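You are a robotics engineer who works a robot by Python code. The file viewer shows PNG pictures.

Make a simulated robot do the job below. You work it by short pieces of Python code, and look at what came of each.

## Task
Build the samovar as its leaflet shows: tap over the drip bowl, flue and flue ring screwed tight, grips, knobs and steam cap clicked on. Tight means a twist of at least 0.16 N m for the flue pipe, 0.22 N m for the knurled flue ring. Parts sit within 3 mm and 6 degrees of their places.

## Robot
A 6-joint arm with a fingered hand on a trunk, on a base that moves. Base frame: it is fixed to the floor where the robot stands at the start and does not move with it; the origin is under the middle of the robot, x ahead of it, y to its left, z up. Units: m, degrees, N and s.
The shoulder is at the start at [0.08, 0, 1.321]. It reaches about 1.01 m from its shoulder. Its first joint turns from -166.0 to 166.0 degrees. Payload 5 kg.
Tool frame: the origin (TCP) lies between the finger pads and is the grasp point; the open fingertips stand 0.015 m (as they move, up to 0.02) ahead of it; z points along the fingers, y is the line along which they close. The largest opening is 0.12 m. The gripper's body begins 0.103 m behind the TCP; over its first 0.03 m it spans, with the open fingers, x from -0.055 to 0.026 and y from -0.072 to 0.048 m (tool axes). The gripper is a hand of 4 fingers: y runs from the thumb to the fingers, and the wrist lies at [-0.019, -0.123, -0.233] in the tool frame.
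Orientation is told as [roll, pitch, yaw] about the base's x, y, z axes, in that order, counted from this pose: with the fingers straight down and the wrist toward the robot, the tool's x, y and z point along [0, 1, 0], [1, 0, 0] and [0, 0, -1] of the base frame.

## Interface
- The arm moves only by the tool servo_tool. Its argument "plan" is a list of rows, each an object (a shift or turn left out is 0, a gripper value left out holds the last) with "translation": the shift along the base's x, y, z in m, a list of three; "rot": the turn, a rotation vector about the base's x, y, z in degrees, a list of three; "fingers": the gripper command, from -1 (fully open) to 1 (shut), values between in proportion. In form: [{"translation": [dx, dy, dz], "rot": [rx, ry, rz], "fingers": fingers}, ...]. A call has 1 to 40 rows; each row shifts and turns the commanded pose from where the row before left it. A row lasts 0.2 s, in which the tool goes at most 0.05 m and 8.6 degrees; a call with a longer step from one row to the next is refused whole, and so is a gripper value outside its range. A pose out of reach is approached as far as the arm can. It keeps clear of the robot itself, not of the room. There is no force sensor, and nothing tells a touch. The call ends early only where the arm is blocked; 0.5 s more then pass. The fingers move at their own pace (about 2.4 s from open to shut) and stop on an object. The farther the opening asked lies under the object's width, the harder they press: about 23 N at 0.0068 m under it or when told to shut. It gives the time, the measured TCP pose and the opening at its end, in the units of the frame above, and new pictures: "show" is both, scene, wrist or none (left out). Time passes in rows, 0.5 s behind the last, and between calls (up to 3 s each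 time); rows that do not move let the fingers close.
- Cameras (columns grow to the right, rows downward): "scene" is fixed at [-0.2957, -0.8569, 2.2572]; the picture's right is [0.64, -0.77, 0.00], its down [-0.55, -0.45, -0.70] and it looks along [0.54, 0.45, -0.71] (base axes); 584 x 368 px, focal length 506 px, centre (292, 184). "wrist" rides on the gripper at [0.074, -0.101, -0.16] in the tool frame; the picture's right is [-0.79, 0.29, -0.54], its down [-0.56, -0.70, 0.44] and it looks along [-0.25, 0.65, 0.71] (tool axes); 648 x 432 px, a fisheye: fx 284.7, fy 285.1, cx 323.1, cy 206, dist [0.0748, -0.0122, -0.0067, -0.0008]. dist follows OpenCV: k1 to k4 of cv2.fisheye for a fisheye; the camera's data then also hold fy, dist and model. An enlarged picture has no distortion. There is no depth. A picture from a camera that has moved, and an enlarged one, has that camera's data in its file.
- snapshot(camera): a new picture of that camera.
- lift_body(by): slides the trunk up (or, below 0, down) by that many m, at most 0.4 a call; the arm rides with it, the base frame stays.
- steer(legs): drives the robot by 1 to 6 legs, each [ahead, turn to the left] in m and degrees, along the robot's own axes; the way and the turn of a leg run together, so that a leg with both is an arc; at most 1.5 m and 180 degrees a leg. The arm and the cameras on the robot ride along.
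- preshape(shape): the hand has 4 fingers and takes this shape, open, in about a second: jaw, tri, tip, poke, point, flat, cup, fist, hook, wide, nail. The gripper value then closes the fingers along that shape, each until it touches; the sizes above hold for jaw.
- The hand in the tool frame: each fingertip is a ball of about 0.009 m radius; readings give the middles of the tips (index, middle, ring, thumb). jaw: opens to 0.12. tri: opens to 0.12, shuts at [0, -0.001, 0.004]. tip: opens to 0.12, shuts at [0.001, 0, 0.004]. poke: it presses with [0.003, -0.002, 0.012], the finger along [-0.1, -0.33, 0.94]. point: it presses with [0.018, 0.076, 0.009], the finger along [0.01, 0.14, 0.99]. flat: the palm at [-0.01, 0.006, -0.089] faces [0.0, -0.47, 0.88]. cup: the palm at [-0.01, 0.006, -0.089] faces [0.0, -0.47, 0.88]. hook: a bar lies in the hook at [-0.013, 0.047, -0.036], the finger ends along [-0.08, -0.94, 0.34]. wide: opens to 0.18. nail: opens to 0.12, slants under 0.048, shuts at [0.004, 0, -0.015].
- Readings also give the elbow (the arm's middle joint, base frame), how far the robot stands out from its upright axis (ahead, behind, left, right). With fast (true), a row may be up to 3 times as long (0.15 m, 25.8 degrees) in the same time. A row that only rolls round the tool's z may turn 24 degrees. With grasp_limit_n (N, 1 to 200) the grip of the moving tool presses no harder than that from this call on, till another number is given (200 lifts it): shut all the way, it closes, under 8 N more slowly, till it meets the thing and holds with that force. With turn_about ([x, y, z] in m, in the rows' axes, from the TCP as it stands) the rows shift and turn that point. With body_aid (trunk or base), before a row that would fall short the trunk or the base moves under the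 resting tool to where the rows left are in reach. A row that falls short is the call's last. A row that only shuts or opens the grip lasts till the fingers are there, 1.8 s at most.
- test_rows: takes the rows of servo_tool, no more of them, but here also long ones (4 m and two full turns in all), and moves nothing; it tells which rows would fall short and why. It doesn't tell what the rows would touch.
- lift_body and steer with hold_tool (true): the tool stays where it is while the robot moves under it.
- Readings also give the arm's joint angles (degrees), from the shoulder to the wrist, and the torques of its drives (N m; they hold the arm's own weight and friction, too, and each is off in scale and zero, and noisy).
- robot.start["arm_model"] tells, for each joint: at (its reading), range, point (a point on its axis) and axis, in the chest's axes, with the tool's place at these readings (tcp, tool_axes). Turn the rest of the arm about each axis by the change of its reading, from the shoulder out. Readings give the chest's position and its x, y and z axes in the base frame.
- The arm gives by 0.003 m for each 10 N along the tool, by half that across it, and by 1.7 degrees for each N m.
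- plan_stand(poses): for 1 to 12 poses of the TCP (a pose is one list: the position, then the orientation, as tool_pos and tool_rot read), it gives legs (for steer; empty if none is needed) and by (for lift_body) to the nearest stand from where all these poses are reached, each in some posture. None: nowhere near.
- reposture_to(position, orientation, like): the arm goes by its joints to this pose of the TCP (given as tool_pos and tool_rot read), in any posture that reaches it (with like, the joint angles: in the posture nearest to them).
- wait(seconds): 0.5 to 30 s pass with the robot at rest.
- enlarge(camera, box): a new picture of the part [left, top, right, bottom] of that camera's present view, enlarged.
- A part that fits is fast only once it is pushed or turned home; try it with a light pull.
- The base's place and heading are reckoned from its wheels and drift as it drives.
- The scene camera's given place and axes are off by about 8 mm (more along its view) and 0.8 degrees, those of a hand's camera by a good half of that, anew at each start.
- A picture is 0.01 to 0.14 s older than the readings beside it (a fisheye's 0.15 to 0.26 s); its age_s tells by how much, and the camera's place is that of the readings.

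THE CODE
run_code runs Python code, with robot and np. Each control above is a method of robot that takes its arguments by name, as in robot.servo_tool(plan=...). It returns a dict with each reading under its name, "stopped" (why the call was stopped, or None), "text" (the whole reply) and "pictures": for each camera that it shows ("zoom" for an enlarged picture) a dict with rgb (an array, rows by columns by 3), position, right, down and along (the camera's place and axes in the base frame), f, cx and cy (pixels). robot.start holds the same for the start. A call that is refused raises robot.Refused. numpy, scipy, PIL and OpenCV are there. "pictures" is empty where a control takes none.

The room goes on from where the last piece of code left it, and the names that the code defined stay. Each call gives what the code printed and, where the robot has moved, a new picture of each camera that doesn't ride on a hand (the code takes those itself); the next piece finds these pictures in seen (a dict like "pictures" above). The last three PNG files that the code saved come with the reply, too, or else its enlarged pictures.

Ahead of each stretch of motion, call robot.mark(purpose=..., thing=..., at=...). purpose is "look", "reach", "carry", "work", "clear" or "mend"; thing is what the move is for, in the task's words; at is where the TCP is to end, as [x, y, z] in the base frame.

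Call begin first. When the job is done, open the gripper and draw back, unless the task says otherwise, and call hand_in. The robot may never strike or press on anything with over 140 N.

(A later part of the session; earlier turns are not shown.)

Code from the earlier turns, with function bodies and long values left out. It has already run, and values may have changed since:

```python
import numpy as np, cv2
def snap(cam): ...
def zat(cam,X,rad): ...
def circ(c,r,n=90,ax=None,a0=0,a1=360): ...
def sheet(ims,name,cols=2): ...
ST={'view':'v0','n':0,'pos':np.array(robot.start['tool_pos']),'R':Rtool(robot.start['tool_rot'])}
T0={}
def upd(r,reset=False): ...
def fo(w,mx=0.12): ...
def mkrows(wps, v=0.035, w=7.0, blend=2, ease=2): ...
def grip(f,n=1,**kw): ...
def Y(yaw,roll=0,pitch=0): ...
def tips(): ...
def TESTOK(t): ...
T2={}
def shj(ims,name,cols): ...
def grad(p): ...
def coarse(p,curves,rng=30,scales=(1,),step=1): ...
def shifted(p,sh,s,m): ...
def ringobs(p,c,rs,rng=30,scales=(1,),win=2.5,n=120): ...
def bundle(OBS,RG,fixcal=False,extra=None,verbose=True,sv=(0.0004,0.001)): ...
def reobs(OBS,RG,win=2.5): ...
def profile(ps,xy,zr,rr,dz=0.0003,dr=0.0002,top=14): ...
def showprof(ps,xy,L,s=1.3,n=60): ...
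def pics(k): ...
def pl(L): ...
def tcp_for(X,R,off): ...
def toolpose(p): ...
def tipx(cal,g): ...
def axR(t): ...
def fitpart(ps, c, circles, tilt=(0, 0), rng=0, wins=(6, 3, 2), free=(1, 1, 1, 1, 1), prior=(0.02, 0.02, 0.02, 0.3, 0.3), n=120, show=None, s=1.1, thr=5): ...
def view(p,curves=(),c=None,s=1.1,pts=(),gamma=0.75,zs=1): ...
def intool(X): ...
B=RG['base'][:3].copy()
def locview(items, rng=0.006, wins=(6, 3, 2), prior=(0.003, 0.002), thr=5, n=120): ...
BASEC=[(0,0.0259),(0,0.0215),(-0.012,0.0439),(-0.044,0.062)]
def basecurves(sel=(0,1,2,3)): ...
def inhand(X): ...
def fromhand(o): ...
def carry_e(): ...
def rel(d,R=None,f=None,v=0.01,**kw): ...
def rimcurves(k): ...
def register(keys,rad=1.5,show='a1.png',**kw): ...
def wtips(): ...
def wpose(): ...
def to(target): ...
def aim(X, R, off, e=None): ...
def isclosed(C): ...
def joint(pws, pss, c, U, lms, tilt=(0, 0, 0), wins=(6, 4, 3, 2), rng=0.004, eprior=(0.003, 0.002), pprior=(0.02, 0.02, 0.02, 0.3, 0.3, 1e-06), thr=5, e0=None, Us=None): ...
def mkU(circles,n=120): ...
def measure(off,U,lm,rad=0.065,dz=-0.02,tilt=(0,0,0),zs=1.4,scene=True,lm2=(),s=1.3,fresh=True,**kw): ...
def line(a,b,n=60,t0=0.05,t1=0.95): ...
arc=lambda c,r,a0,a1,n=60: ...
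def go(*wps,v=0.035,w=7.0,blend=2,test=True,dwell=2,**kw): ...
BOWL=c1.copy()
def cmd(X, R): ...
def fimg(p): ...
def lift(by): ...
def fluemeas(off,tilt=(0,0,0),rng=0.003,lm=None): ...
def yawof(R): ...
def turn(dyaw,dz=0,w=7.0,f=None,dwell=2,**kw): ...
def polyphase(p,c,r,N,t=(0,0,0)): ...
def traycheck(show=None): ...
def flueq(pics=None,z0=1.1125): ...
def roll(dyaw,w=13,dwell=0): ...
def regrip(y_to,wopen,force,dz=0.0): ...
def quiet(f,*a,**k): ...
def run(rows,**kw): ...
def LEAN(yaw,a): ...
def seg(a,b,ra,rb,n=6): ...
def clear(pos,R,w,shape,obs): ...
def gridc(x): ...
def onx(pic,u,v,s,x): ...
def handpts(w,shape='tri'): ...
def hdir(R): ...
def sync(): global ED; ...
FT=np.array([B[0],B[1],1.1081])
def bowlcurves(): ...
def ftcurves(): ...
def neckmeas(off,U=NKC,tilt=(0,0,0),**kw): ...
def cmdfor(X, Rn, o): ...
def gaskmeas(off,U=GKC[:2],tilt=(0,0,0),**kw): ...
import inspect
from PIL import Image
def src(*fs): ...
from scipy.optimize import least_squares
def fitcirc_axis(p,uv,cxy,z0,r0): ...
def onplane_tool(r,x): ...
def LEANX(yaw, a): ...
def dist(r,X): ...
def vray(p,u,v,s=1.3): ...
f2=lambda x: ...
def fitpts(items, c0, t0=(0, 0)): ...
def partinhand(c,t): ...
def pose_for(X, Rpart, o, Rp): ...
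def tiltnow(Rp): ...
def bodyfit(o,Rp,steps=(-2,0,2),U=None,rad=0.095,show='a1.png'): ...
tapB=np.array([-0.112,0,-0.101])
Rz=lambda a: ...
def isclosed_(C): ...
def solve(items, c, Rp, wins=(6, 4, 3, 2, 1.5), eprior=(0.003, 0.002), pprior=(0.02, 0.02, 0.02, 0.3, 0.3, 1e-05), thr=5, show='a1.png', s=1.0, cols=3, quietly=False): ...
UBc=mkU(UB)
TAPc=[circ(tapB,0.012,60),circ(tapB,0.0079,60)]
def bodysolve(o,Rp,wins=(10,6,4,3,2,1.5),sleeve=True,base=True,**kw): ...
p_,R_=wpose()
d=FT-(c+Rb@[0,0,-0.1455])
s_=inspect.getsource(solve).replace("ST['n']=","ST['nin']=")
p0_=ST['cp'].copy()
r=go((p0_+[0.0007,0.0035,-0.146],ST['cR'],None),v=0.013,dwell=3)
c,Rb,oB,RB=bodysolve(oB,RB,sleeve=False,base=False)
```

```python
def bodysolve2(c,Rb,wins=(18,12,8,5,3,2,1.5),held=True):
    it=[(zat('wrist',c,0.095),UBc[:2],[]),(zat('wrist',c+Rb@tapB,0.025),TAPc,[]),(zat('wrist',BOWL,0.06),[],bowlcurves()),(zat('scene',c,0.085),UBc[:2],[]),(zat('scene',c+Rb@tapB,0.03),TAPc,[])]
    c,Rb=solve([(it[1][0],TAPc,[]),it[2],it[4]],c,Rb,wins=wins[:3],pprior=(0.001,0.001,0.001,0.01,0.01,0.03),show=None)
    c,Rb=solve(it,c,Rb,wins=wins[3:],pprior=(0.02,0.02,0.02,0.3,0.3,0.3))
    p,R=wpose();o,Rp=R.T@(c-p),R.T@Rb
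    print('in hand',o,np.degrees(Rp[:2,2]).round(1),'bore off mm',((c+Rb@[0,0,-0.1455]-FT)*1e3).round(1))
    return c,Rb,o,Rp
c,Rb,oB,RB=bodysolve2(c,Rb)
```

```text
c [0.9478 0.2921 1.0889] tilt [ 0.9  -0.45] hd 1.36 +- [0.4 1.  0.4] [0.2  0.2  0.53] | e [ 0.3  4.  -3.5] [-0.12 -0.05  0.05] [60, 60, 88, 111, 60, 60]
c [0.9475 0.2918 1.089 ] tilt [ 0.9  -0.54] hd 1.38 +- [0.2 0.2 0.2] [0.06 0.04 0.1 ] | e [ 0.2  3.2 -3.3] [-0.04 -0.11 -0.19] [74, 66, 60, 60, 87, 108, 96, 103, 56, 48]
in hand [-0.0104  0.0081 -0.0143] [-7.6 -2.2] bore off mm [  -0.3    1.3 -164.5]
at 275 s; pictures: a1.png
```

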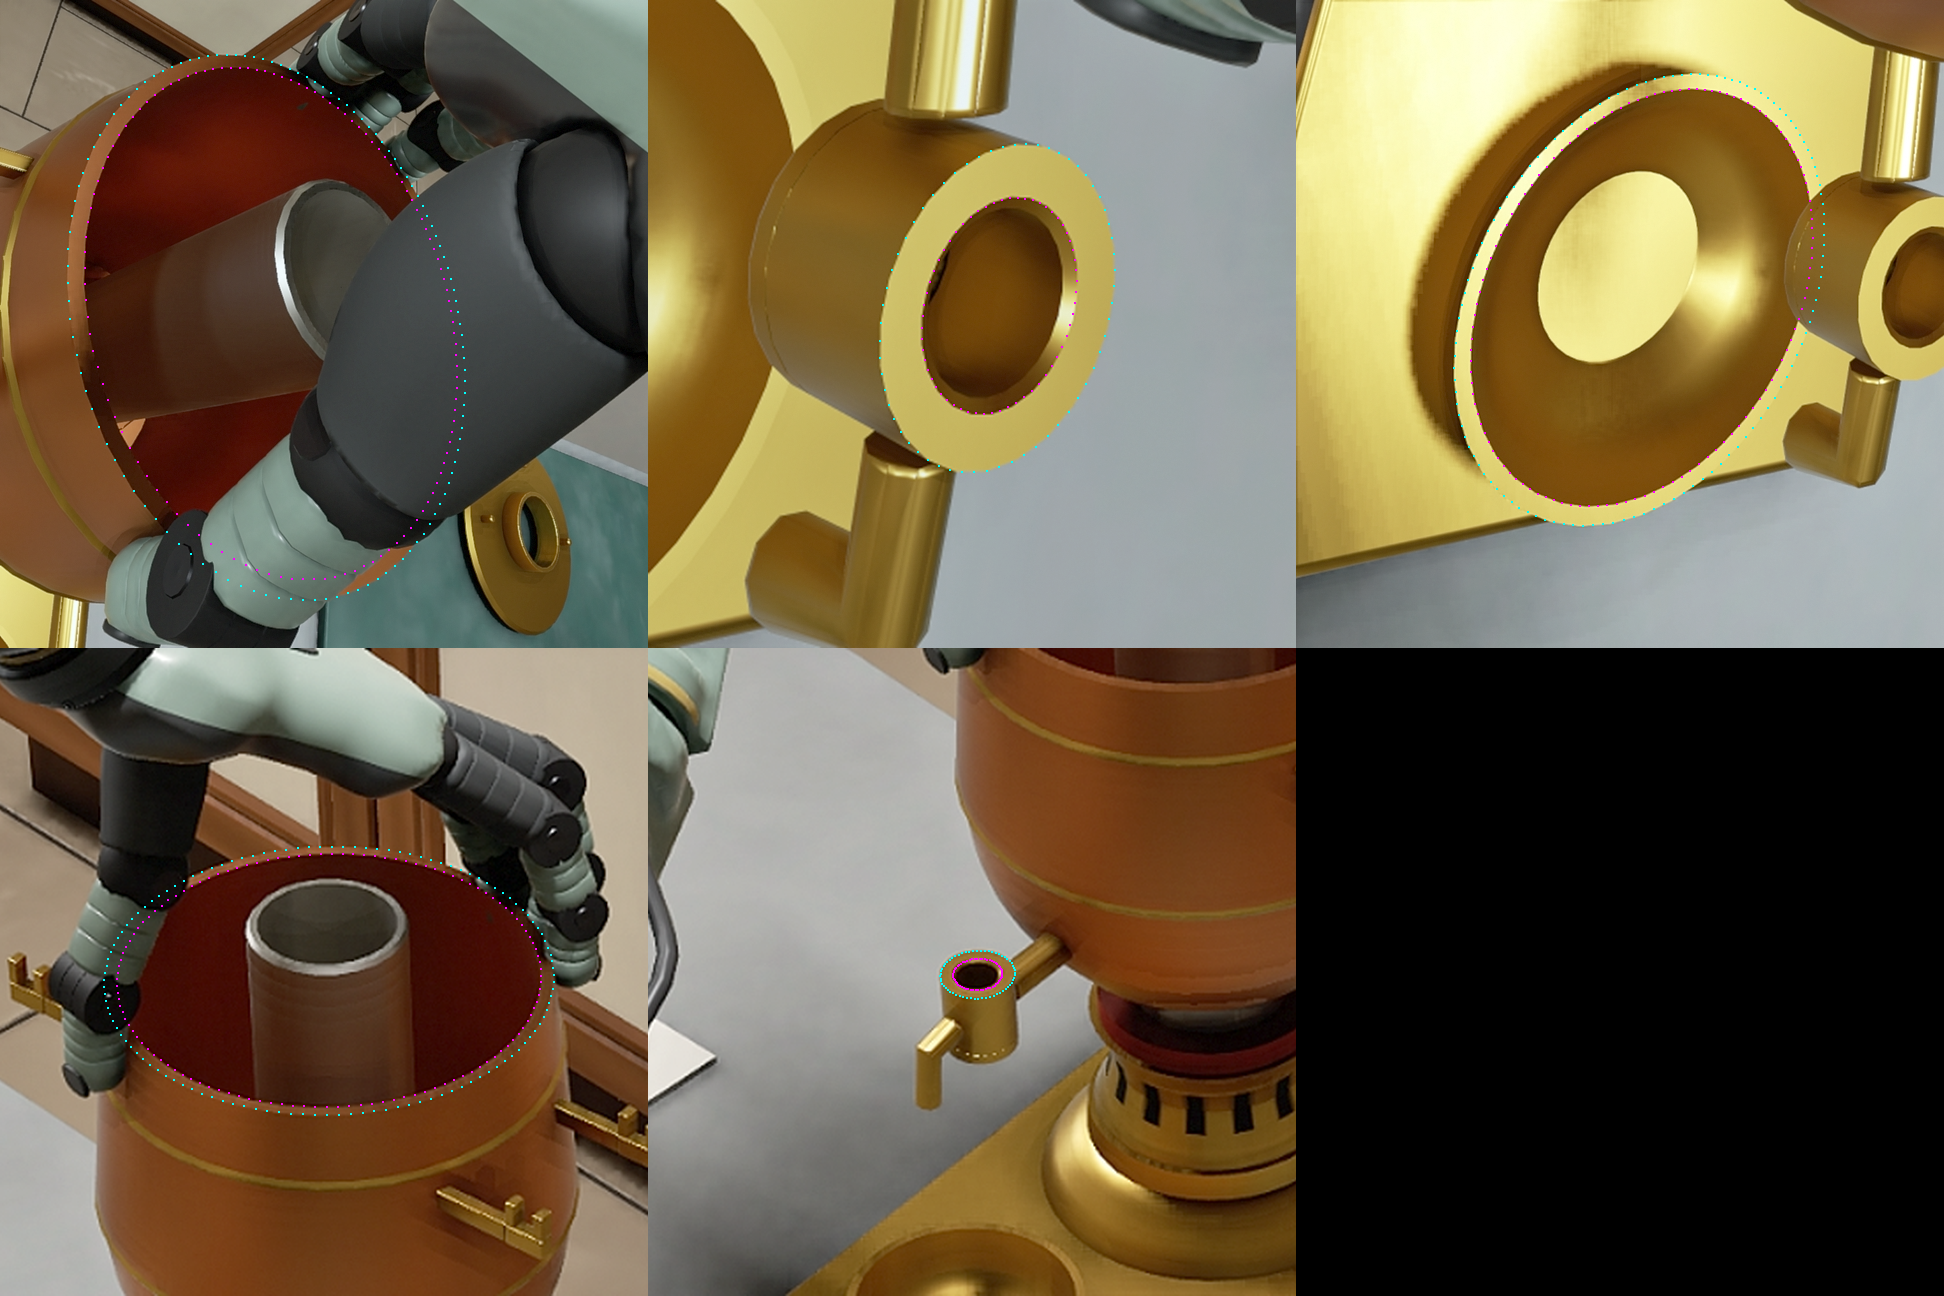

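```python
p0_=ST['cp'].copy();Rn=Rz(0.3)@ST['cR']
r=go((p0_+[0.0013,0.0012,-0.018],Rn,None,0.005),(p0_+[0.0015,0.0014,-0.027],Rn,None),v=0.0025,dwell=3);print(r['fingertips'])
carry_e();p_,R_=wpose()
c,Rb,oB,RB=bodysolve2(p_+R_@oB+[0,0,0.001],R_@RB)
```

```text
[v1004] t=277.2 pos [0.9429, 0.3008, 1.0531] rot [-6.8, 2.1, -21.3] open 0.1511 | dev mm [-0.5  0.4  4.2] deg [-0.1  0.1 -0.3] | q [-1.1, 40.9, 0.0, 72.9, -28.9, -92.1, 38.1] tq [-0.58, 27.7, -0.49, 13.69, -1.45, 1.6, 0.01]  
[[0.008, 0.085, -0.0062], [-0.0138, 0.0882, -0.0088], [-0.0356, 0.083, -0.0083], [0.0012, -0.0689, -0.0009]]
c [0.9491 0.2932 1.0639] tilt [ 0.31 -0.21] hd 1.06 +- [0.4 1.  0.4] [0.2  0.19 0.53] | e [ 0.3  3.2 -2.6] [ 0.02 -0.04 -0.2 ] [60, 59, 99, 107, 60, 60]
c [0.9492 0.2932 1.0637] tilt [ 0.16 -0.14] hd 1.02 +- [0.2 0.2 0.2] [0.07 0.05 0.11] | e [ 0.3  3.  -2.5] [ 0.05 -0.05 -0.28] [73, 63, 60, 59, 91, 99, 87, 91, 58, 50]
in hand [-0.01    0.0081 -0.0145] [-6.8 -2.2] bore off mm [   0.4    0.9 -189.9]
at 277 s; pictures: scene, a1.png
```

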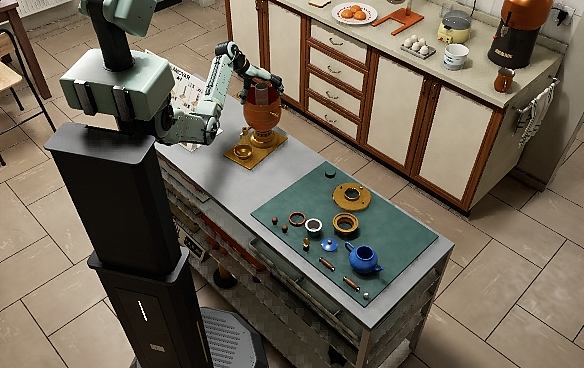

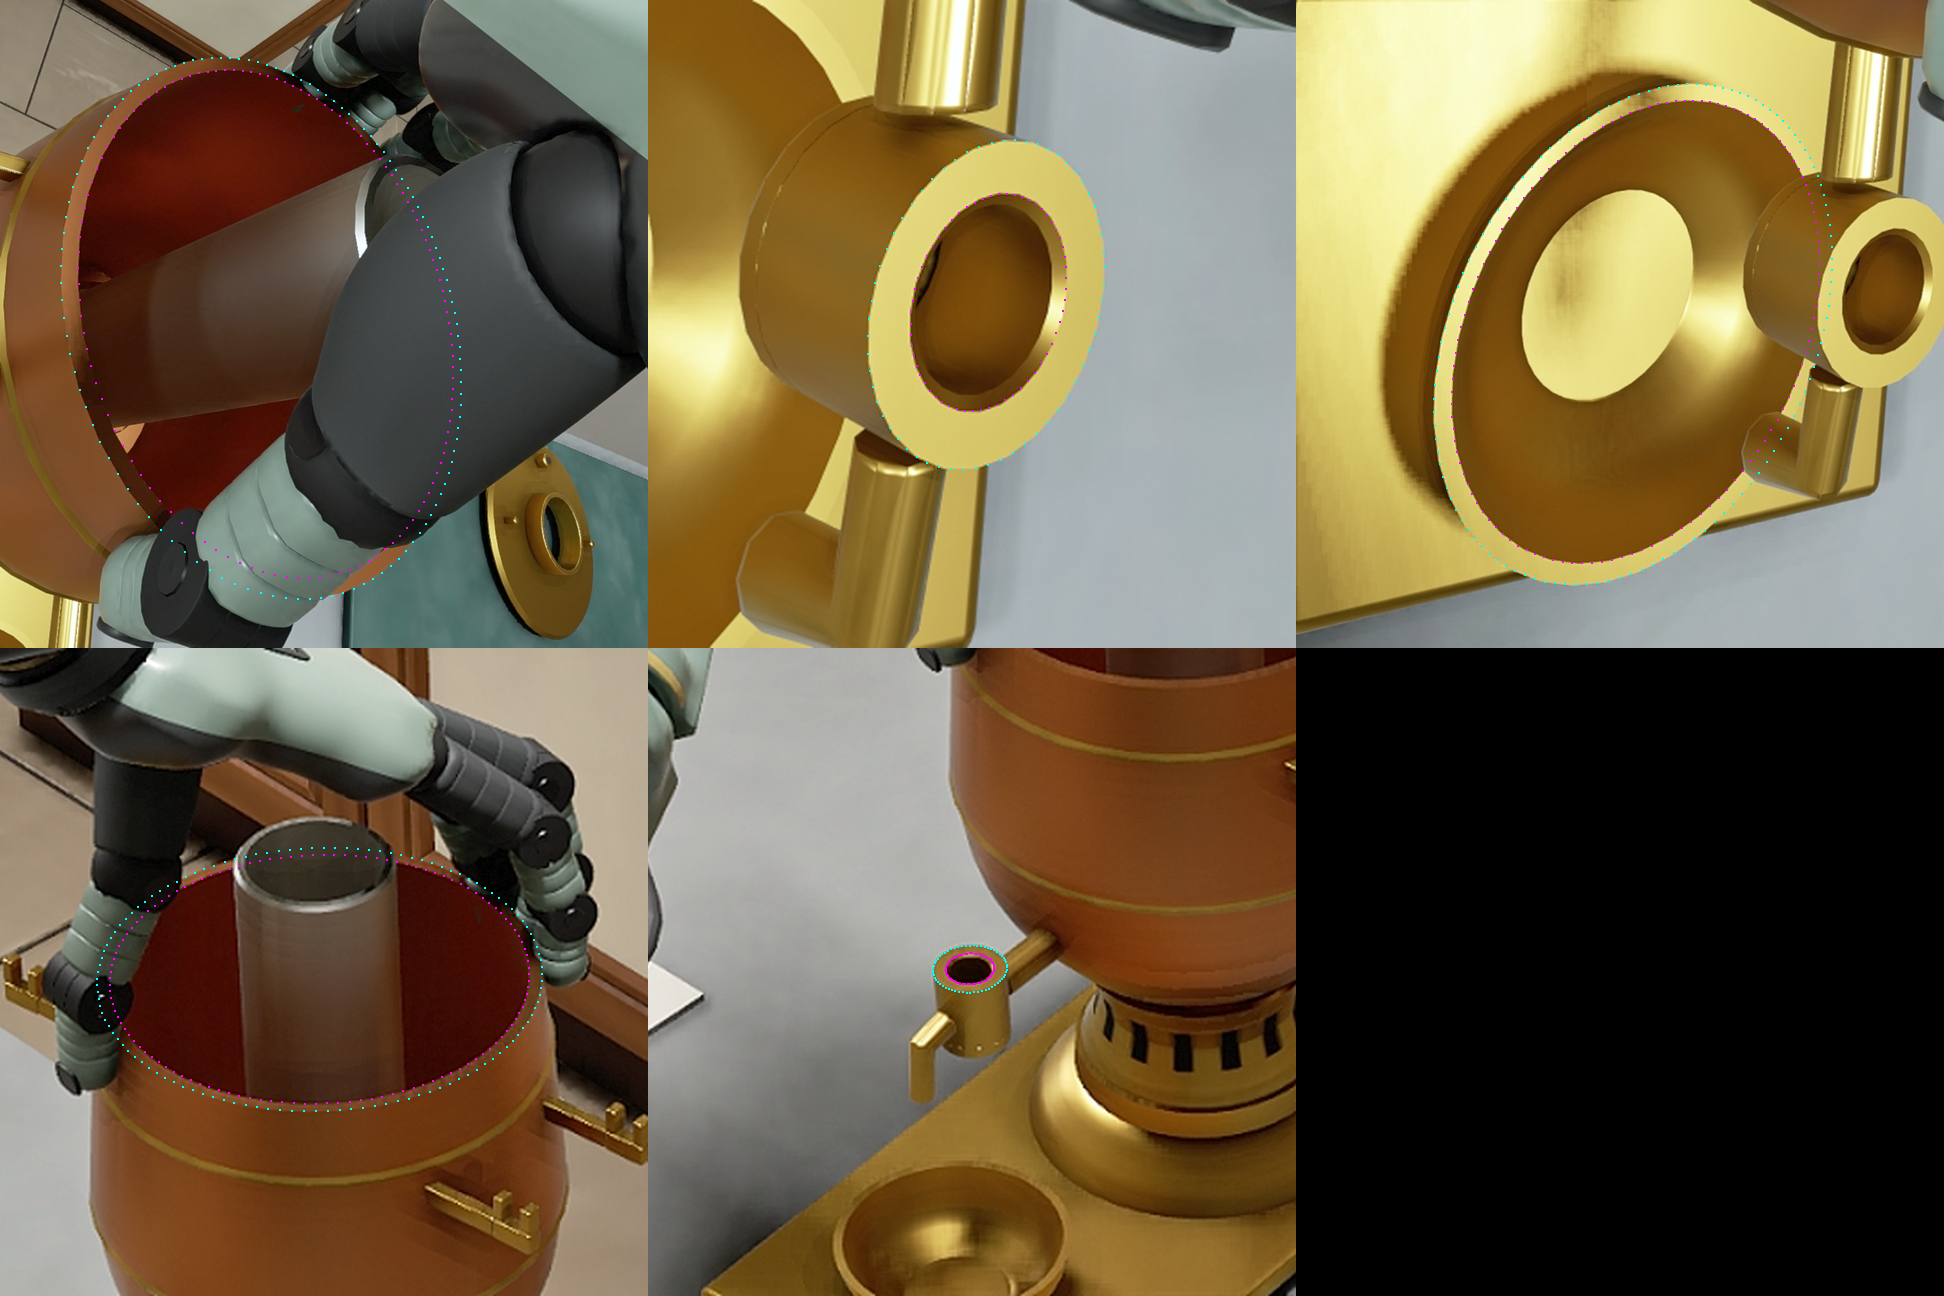

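```python
p_,R_=wpose();Rn=Rz(0.9)@ST['cR']
pn=ST['cp']+(c+Rz(0.9)@(p_-c))-p_+[0,0,-0.001]
r=go((pn,Rn,None),v=0.002,w=0.5,dwell=1)
robot.mark(purpose='clear',thing='body',at=[float(x) for x in pn])
r=grip(-1,n=2);print(r['fingertips'])
carry_e()
c,Rb,oB,RB=bodysolve2(c,Rz(0.6)@Rb)
```

```text
[v1005] t=278.3 pos [0.9425, 0.3006, 1.0529] rot [-6.9, 2.1, -20.4] open 0.1511 | dev mm [-0.7  0.3  5. ] deg [-0.2  0.1 -0.3] | q [-1.0, 40.5, 0.0, 73.4, -28.6, -91.7, 37.1] tq [-0.9, 26.66, -1.19, 11.95, -1.25, 1.31, 0.11]  
[v1006] t=280.7 pos [0.9434, 0.2999, 1.0502] rot [-6.8, 1.9, -20.5] open 0.1796 | dev mm [ 0.2 -0.4  2.3] deg [-0.1 -0.1 -0.4] | q [-1.1, 40.4, 0.0, 73.2, -28.7, -91.2, 37.4] tq [-1.09, 25.88, -0.74, 11.98, -0.93, 1.22, -0.07]  
[[0.0076, 0.0973, -0.0186], [-0.0134, 0.0994, -0.0194], [-0.0358, 0.0999, -0.0232], [-0.0002, -0.0995, -0.0189]]
c [0.9496 0.2932 1.0634] tilt [-0.07  0.09] hd 1.95 +- [0.4 1.  0.5] [0.28 0.24 0.55] | e [-0.6  2.2 -1.7] [ 0.03 -0.08 -0.27] [43, 51, 98, 105, 60, 60]
c [0.9493 0.2933 1.0635] tilt [-0.04  0.02] hd 2.02 +- [0.2 0.2 0.2] [0.07 0.05 0.11] | e [-0.8  2.5 -1.3] [-0.02 -0.15 -0.25] [64, 64, 40, 46, 92, 102, 86, 99, 57, 46]
in hand [-0.0092  0.0086 -0.0159] [-6.5 -1.7] bore off mm [   0.1    0.4 -190.1]
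at 281 s; pictures: scene, a1.png
```

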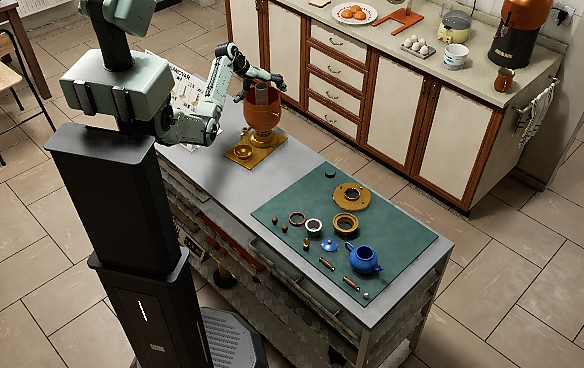

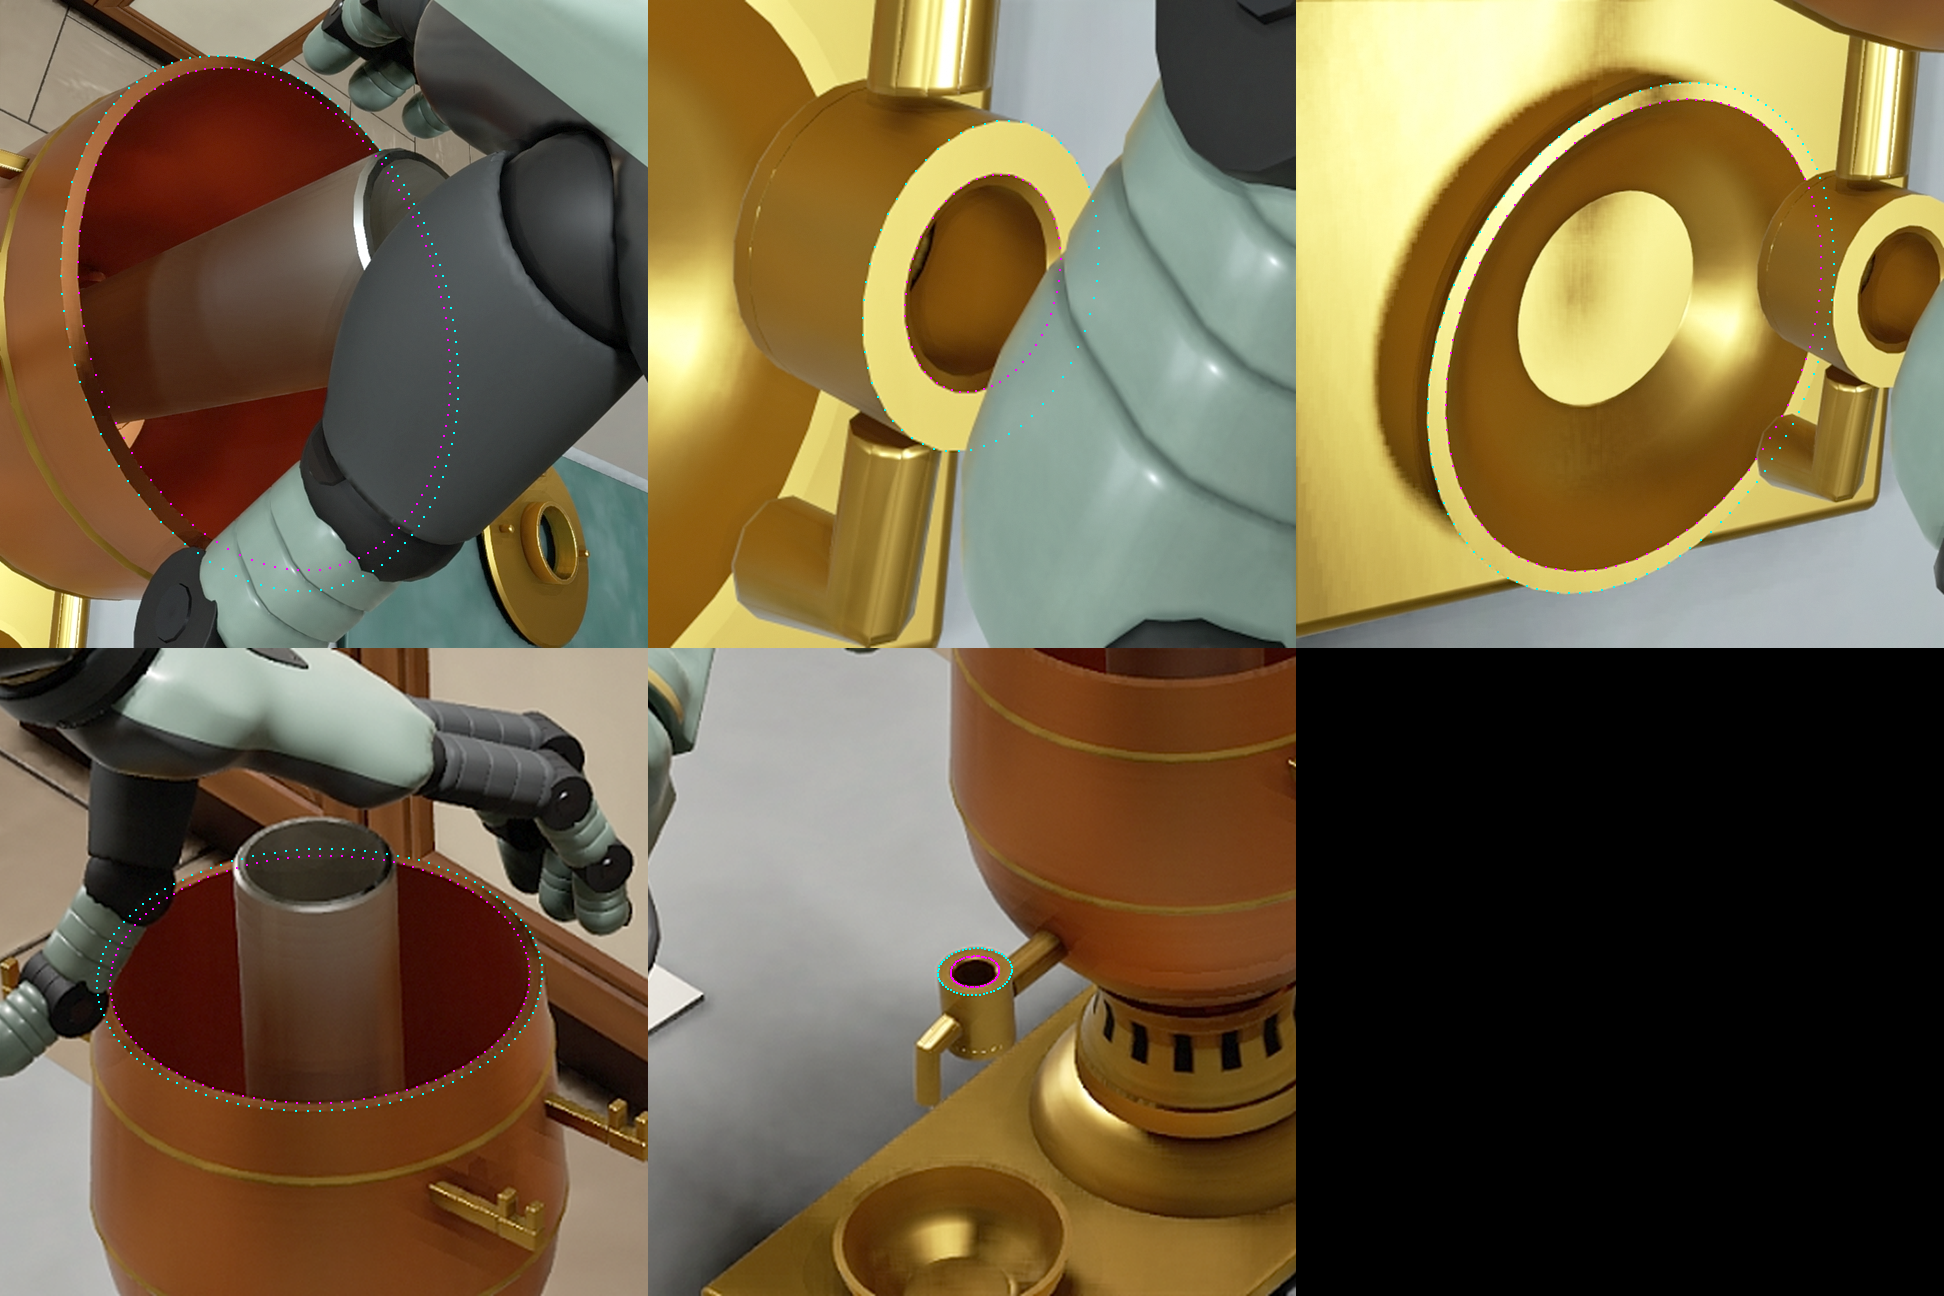

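```python
BODY=c.copy();HBD=2.0;RBD=Rz(HBD)
bw=lambda x:BODY+RBD@np.array(x,float)
F0={}
for nm,x in (('L1',[-0.028,0.10,-0.027]),('L2',[0.028,0.10,-0.027])):
    F0[nm,'w']=zat('wrist',bw(x),0.022)
for nm,x in (('R1',[-0.028,-0.10,-0.027]),('R2',[0.028,-0.10,-0.027])):
    F0[nm,'s']=zat('scene',bw(x),0.03)
sheet([view(p,s=1.3) for p in F0.values()],'a1.png',2)
Image.fromarray(snap('wrist')['rgb']).resize((1296,864)).save('a2.png')
import os;print([f for f in os.listdir('.') if f.endswith('.png') and not f[0].isdigit()],os.getcwd())
```

```text
['l1.png', 'a1.png', 'a3.png', 'a2.png', 'leaf.png', 'l2.png', 'parts.png', 'l3.png', 'w.png'] /workdir/runs/start0
at 281 s; pictures: a1.png, a2.png
```

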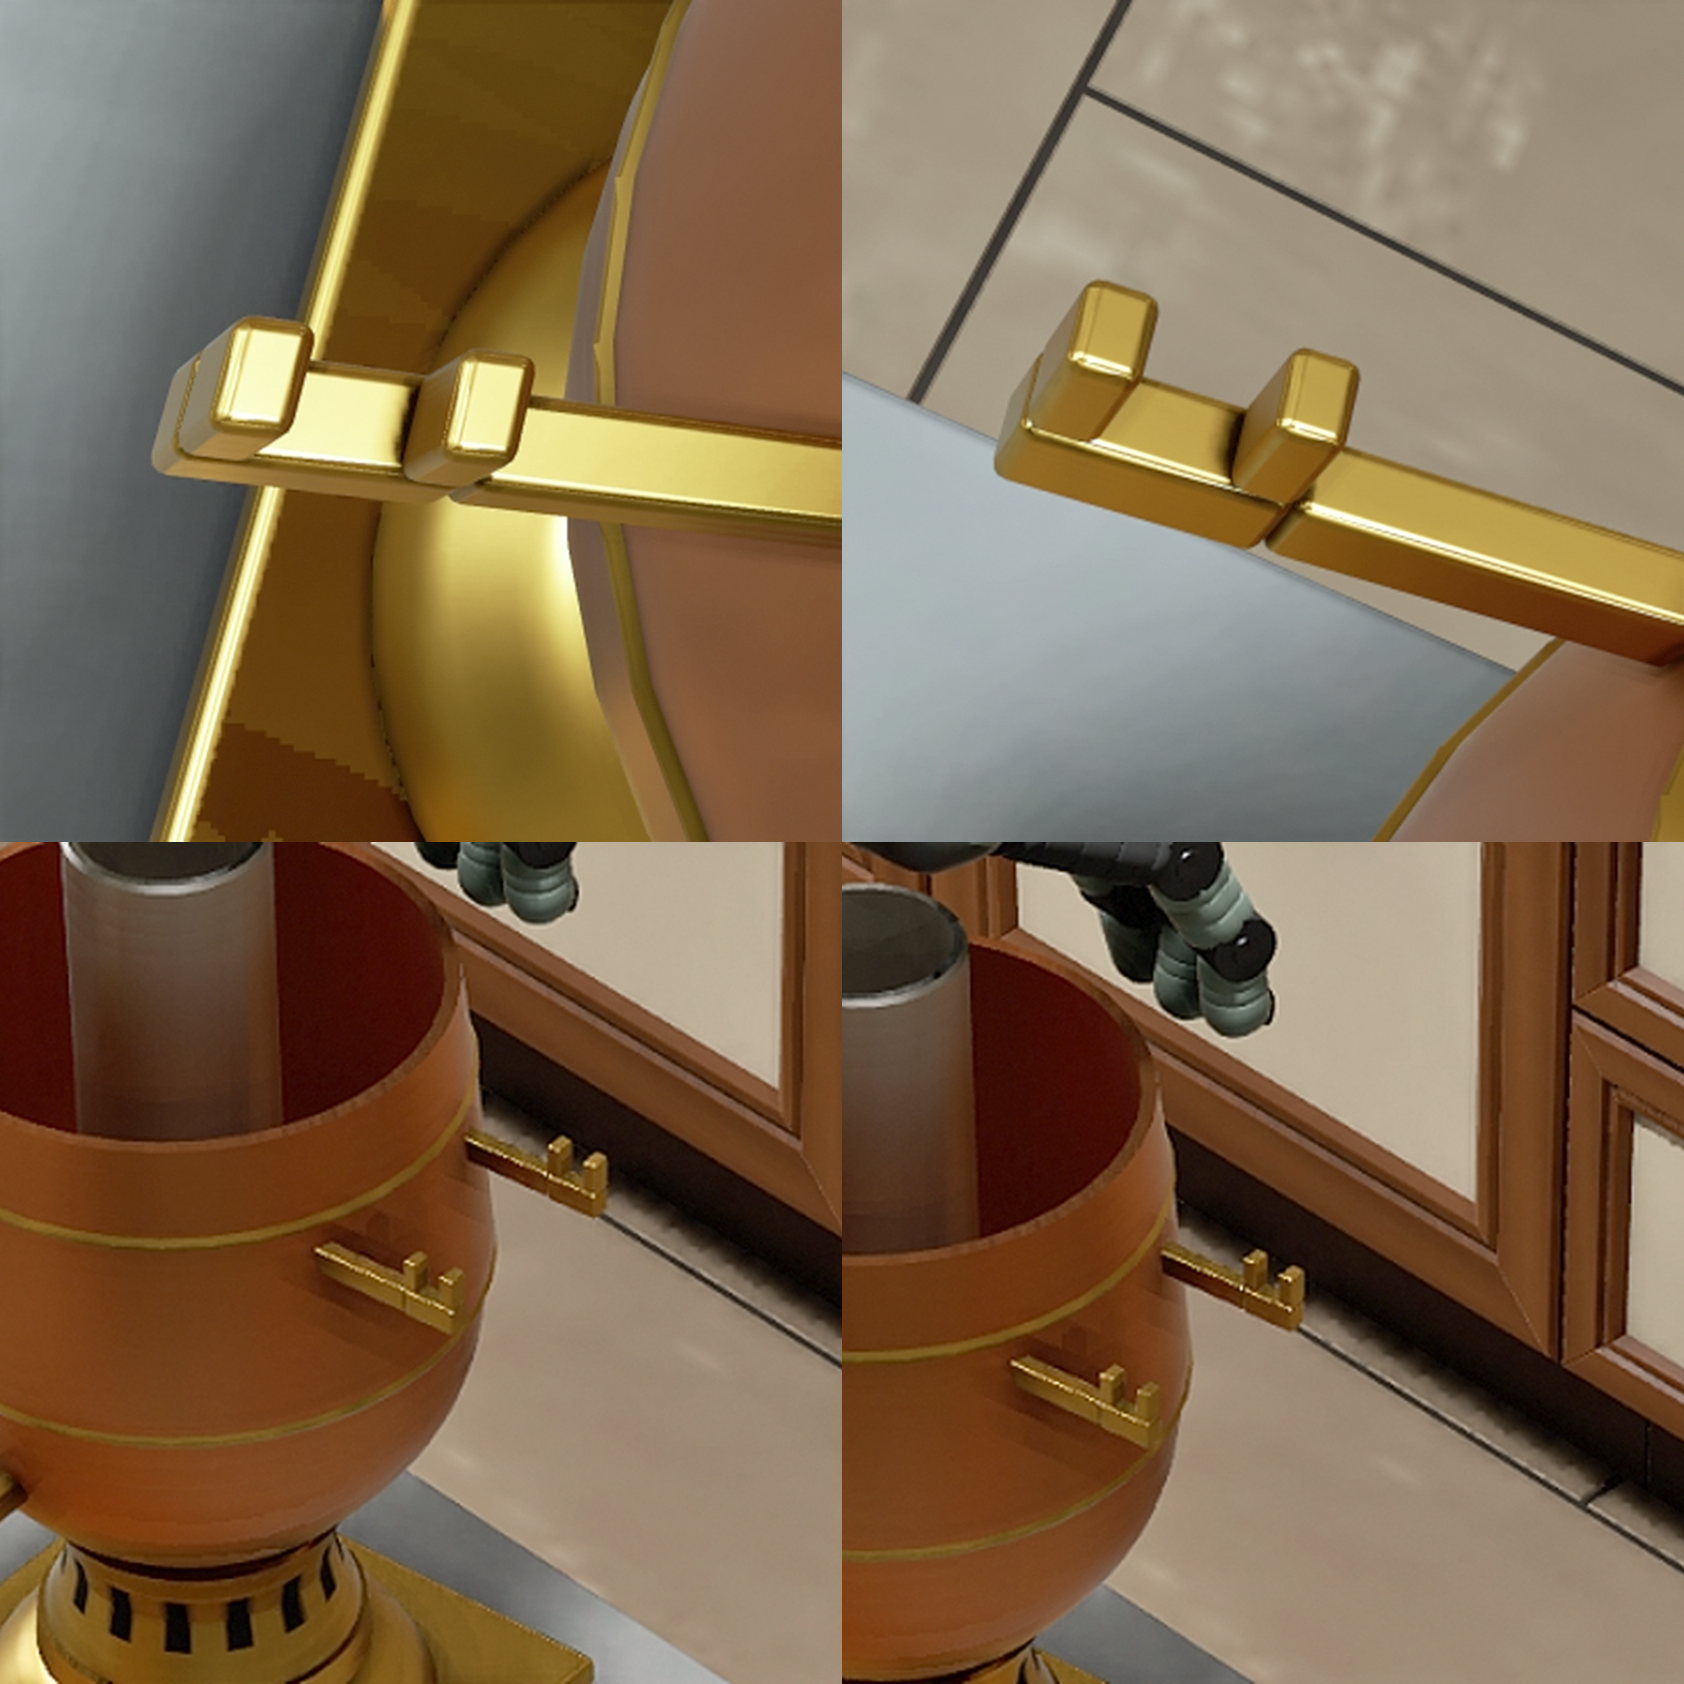

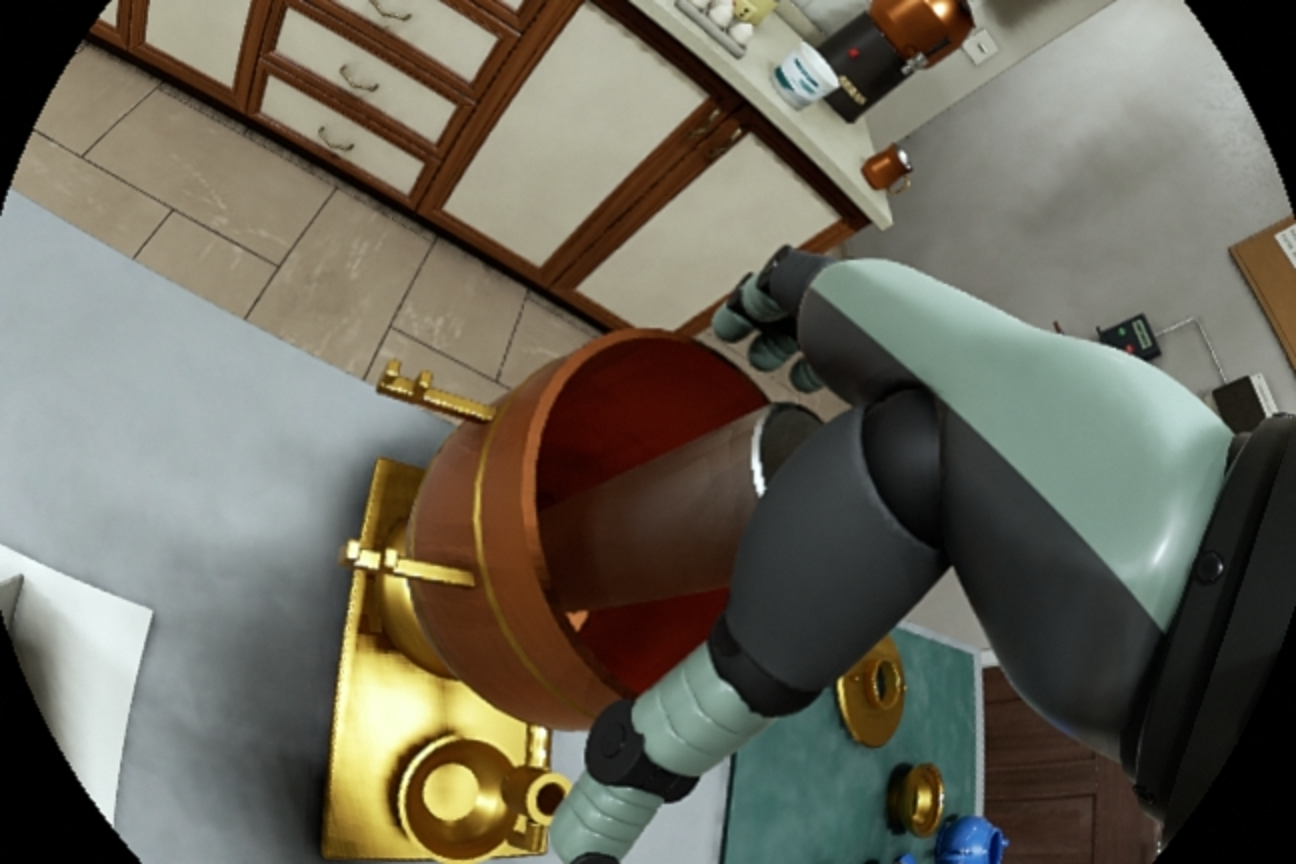

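```python
obs=[(vray(F0['L1','w'],261,376),-1,1,1),(vray(F0['L1','w'],490,404),-1,1,0),(vray(F0['L2','w'],271,327),1,1,1),(vray(F0['L2','w'],475,397),1,1,0),
(vray(F0['R1','s'],415,414),-1,-1,0),(vray(F0['R1','s'],451,433),-1,-1,1),(vray(F0['R1','s'],560,298),1,-1,0),(vray(F0['R1','s'],596,316),1,-1,1)]
def f(x): return np.concatenate([dist(r_,BODY+Rz(x[4])@np.array([sx*x[0],sy*x[1+k],x[3]])) for r_,sx,sy,k in obs])
s=least_squares(f,[0.028,0.095,0.108,-0.021,2.0]);print(s.x,(s.fun*1e3).round(1))
FK=s.x
# prong widths and floor height from the wrist zoom
def onb(r_,ax,val):
    o,d=r_;o=Rz(FK[4]).T@(o-BODY);d=Rz(FK[4]).T@d;return o+d*(val-o[ax])/d[ax]
p=F0['L2','w']
for nm,uv in dict(outer_tl=(1090-842,283),outer_tr=(1158-842,297),outer_br=(1141-842,378),outer_bl=(1068-842,358),in_tl=(1295-842,350),in_tr=(1359-842,366),in_br=(1343-842,448),in_bl=(1273-842,428)).items(): print(nm,onb(vray(p,*uv),2,FK[3]-0.0004))
for nm,uv in dict(floor_front=(1165-842,462),bar_bottom=(1130-842,516)).items(): print(nm,onb(vray(p,*uv),0,FK[0]-0.003))
sheet([Image.open(n) for n in ('l1.png','l2.png','l3.png')],'a1.png',2)
print([Image.open(n).size for n in ('l1.png','l2.png','l3.png','leaf.png')])
```

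```text
[ 0.0291  0.0988  0.1099 -0.0233  2.002 ] [ 0.2 -0.   0.   0.3 -0.1  0.1  0.   0.2 -0.   0.3  0.4  0.1  0.3 -0.   0.3 -0.   0.4  0.3  0.3 -0.4  0.   0.1 -0.1 -0. ]
outer_tl [ 0.0312  0.1115 -0.0237]
outer_tr [ 0.0317  0.1081 -0.0237]
outer_br [ 0.0266  0.1079 -0.0237]
outer_bl [ 0.0264  0.1116 -0.0237]
in_tl [ 0.0312  0.1007 -0.0237]
in_tr [ 0.0315  0.0972 -0.0237]
in_br [ 0.0262  0.097  -0.0237]
in_bl [ 0.0261  0.1008 -0.0237]
floor_front [ 0.0261  0.1043 -0.0313]
bar_bottom [ 0.0261  0.104  -0.0392]
[(1460, 920), (1460, 920), (1460, 920), (584, 368)]
at 281 s; pictures: none, as the robot has not moved
```

View /workdir/runs/start0/l1.png

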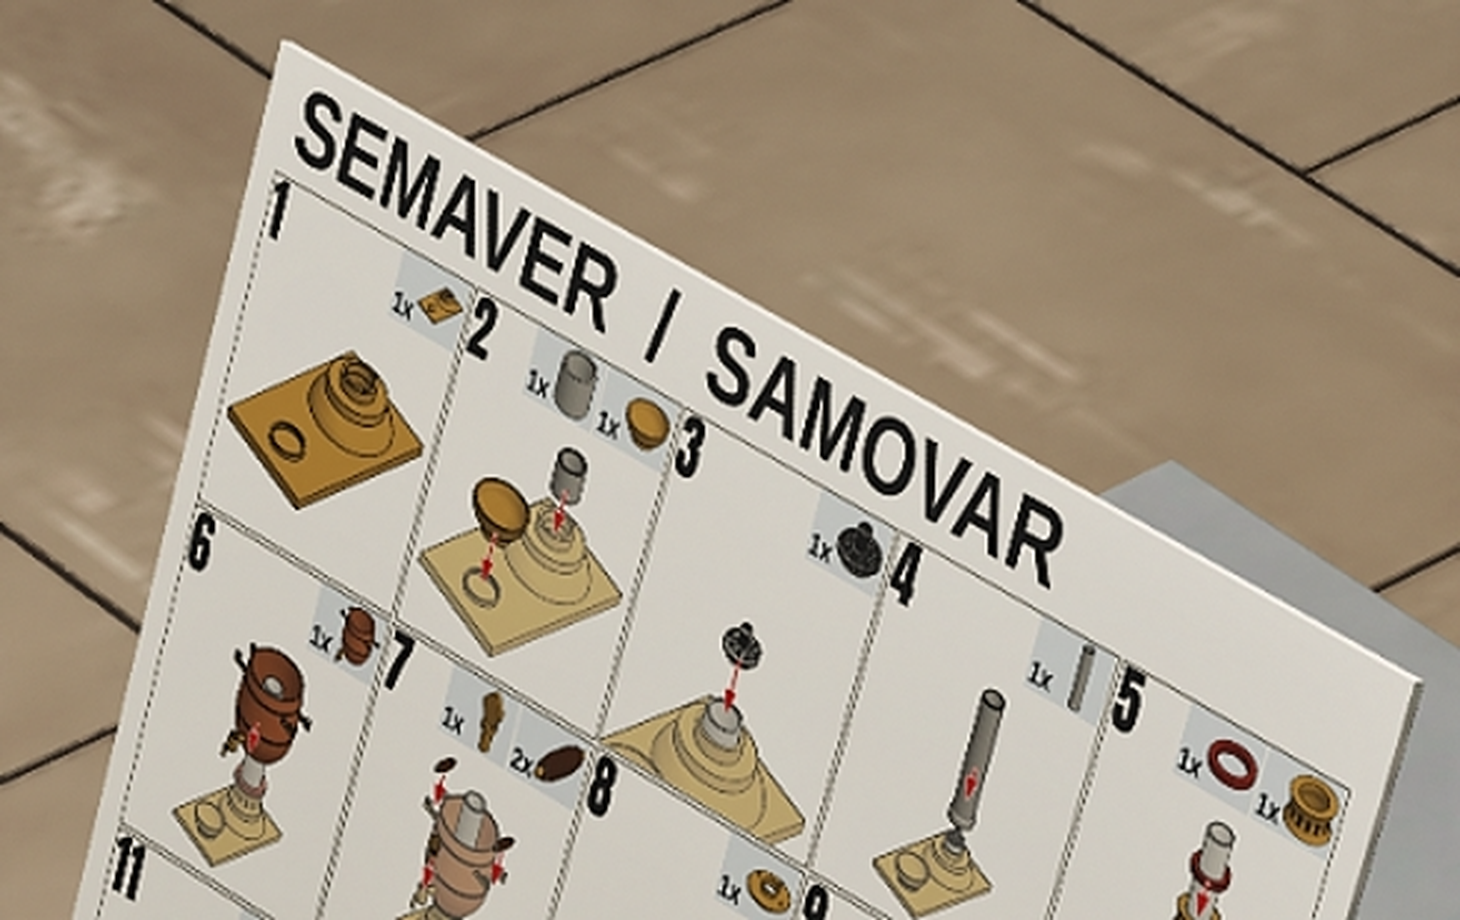

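View /workdir/runs/start0/l2.png

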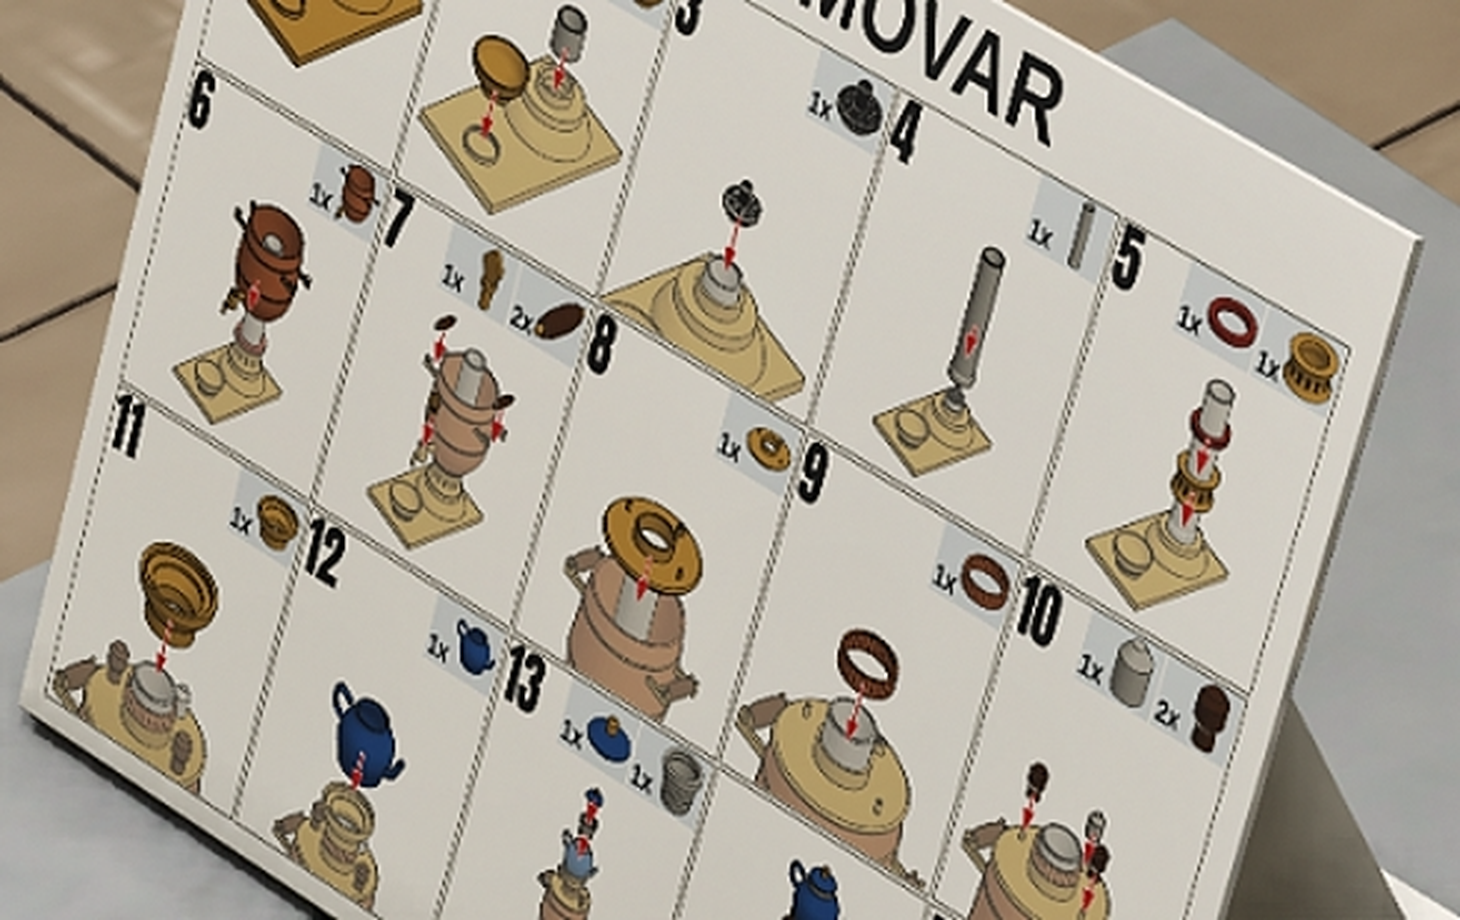

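View /workdir/runs/start0/l3.png

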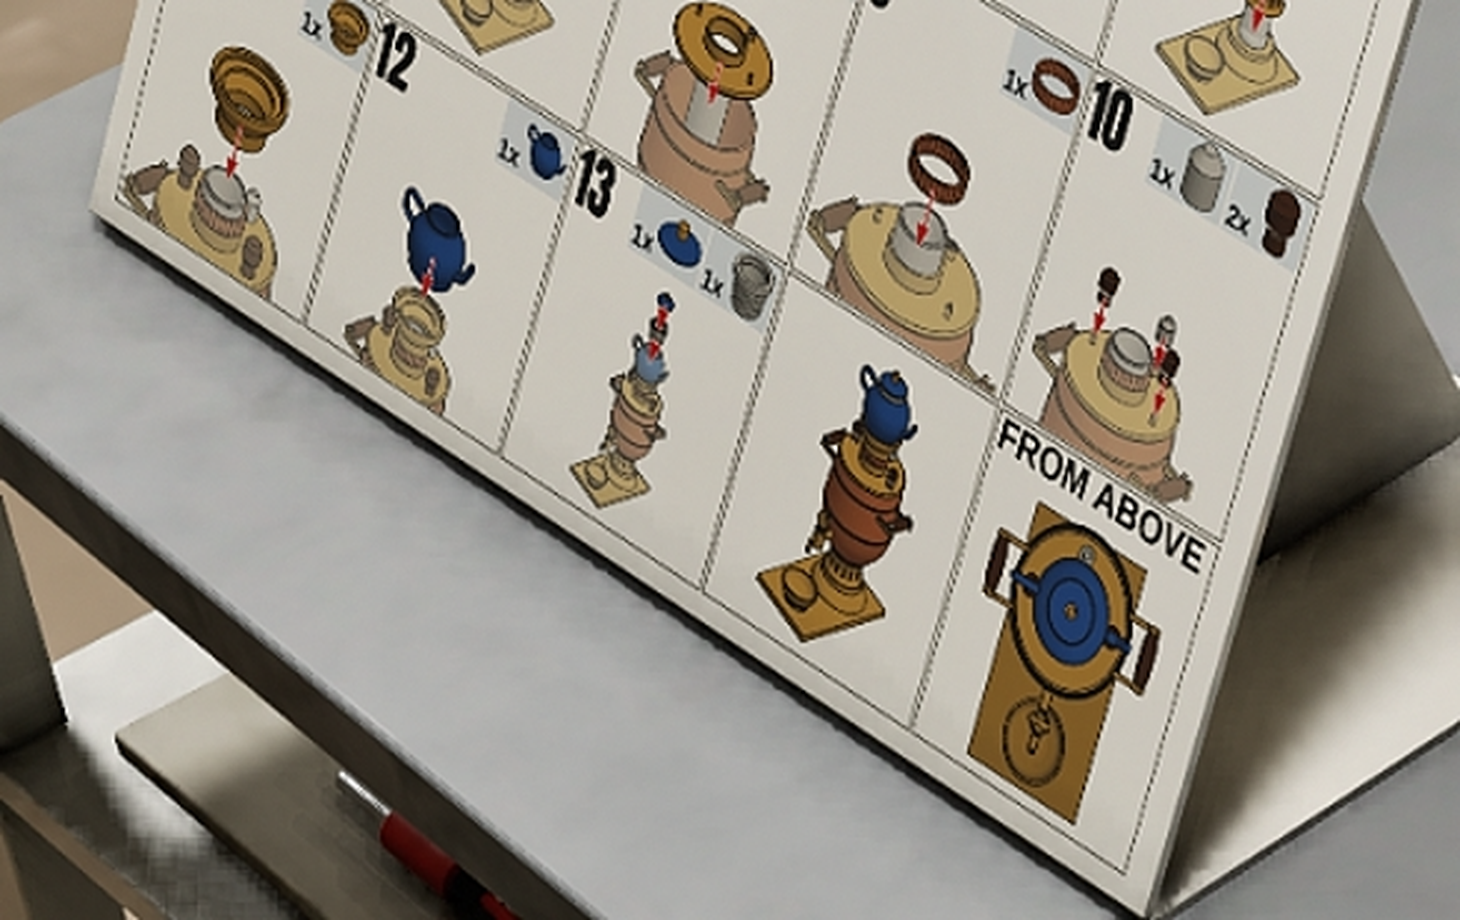

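```python
ims=[]
for n in ('key','grip1','grip2'):
    for T_ in (T0,T2):
        for cam in ('scene','wrist'):
            if (n,cam) in T_: ims.append(view(T_[n,cam],s=0.75));print(n,cam,T_[n,cam]['view'],T_[n,cam]['position'])
sheet(ims,'a1.png',4)
```

```text
key scene scene [-0.2957 -0.8569  2.2572]
key wrist v0 [ 0.4107 -0.4249  1.2751]
key scene scene [-0.2957 -0.8569  2.2572]
grip1 scene scene [-0.2957 -0.8569  2.2572]
grip1 wrist v0 [ 0.4107 -0.4249  1.2751]
grip1 scene scene [-0.2957 -0.8569  2.2572]
grip2 scene scene [-0.2957 -0.8569  2.2572]
grip2 wrist v0 [ 0.4107 -0.4249  1.2751]
grip2 scene scene [-0.2957 -0.8569  2.2572]
at 281 s; pictures: a1.png
```

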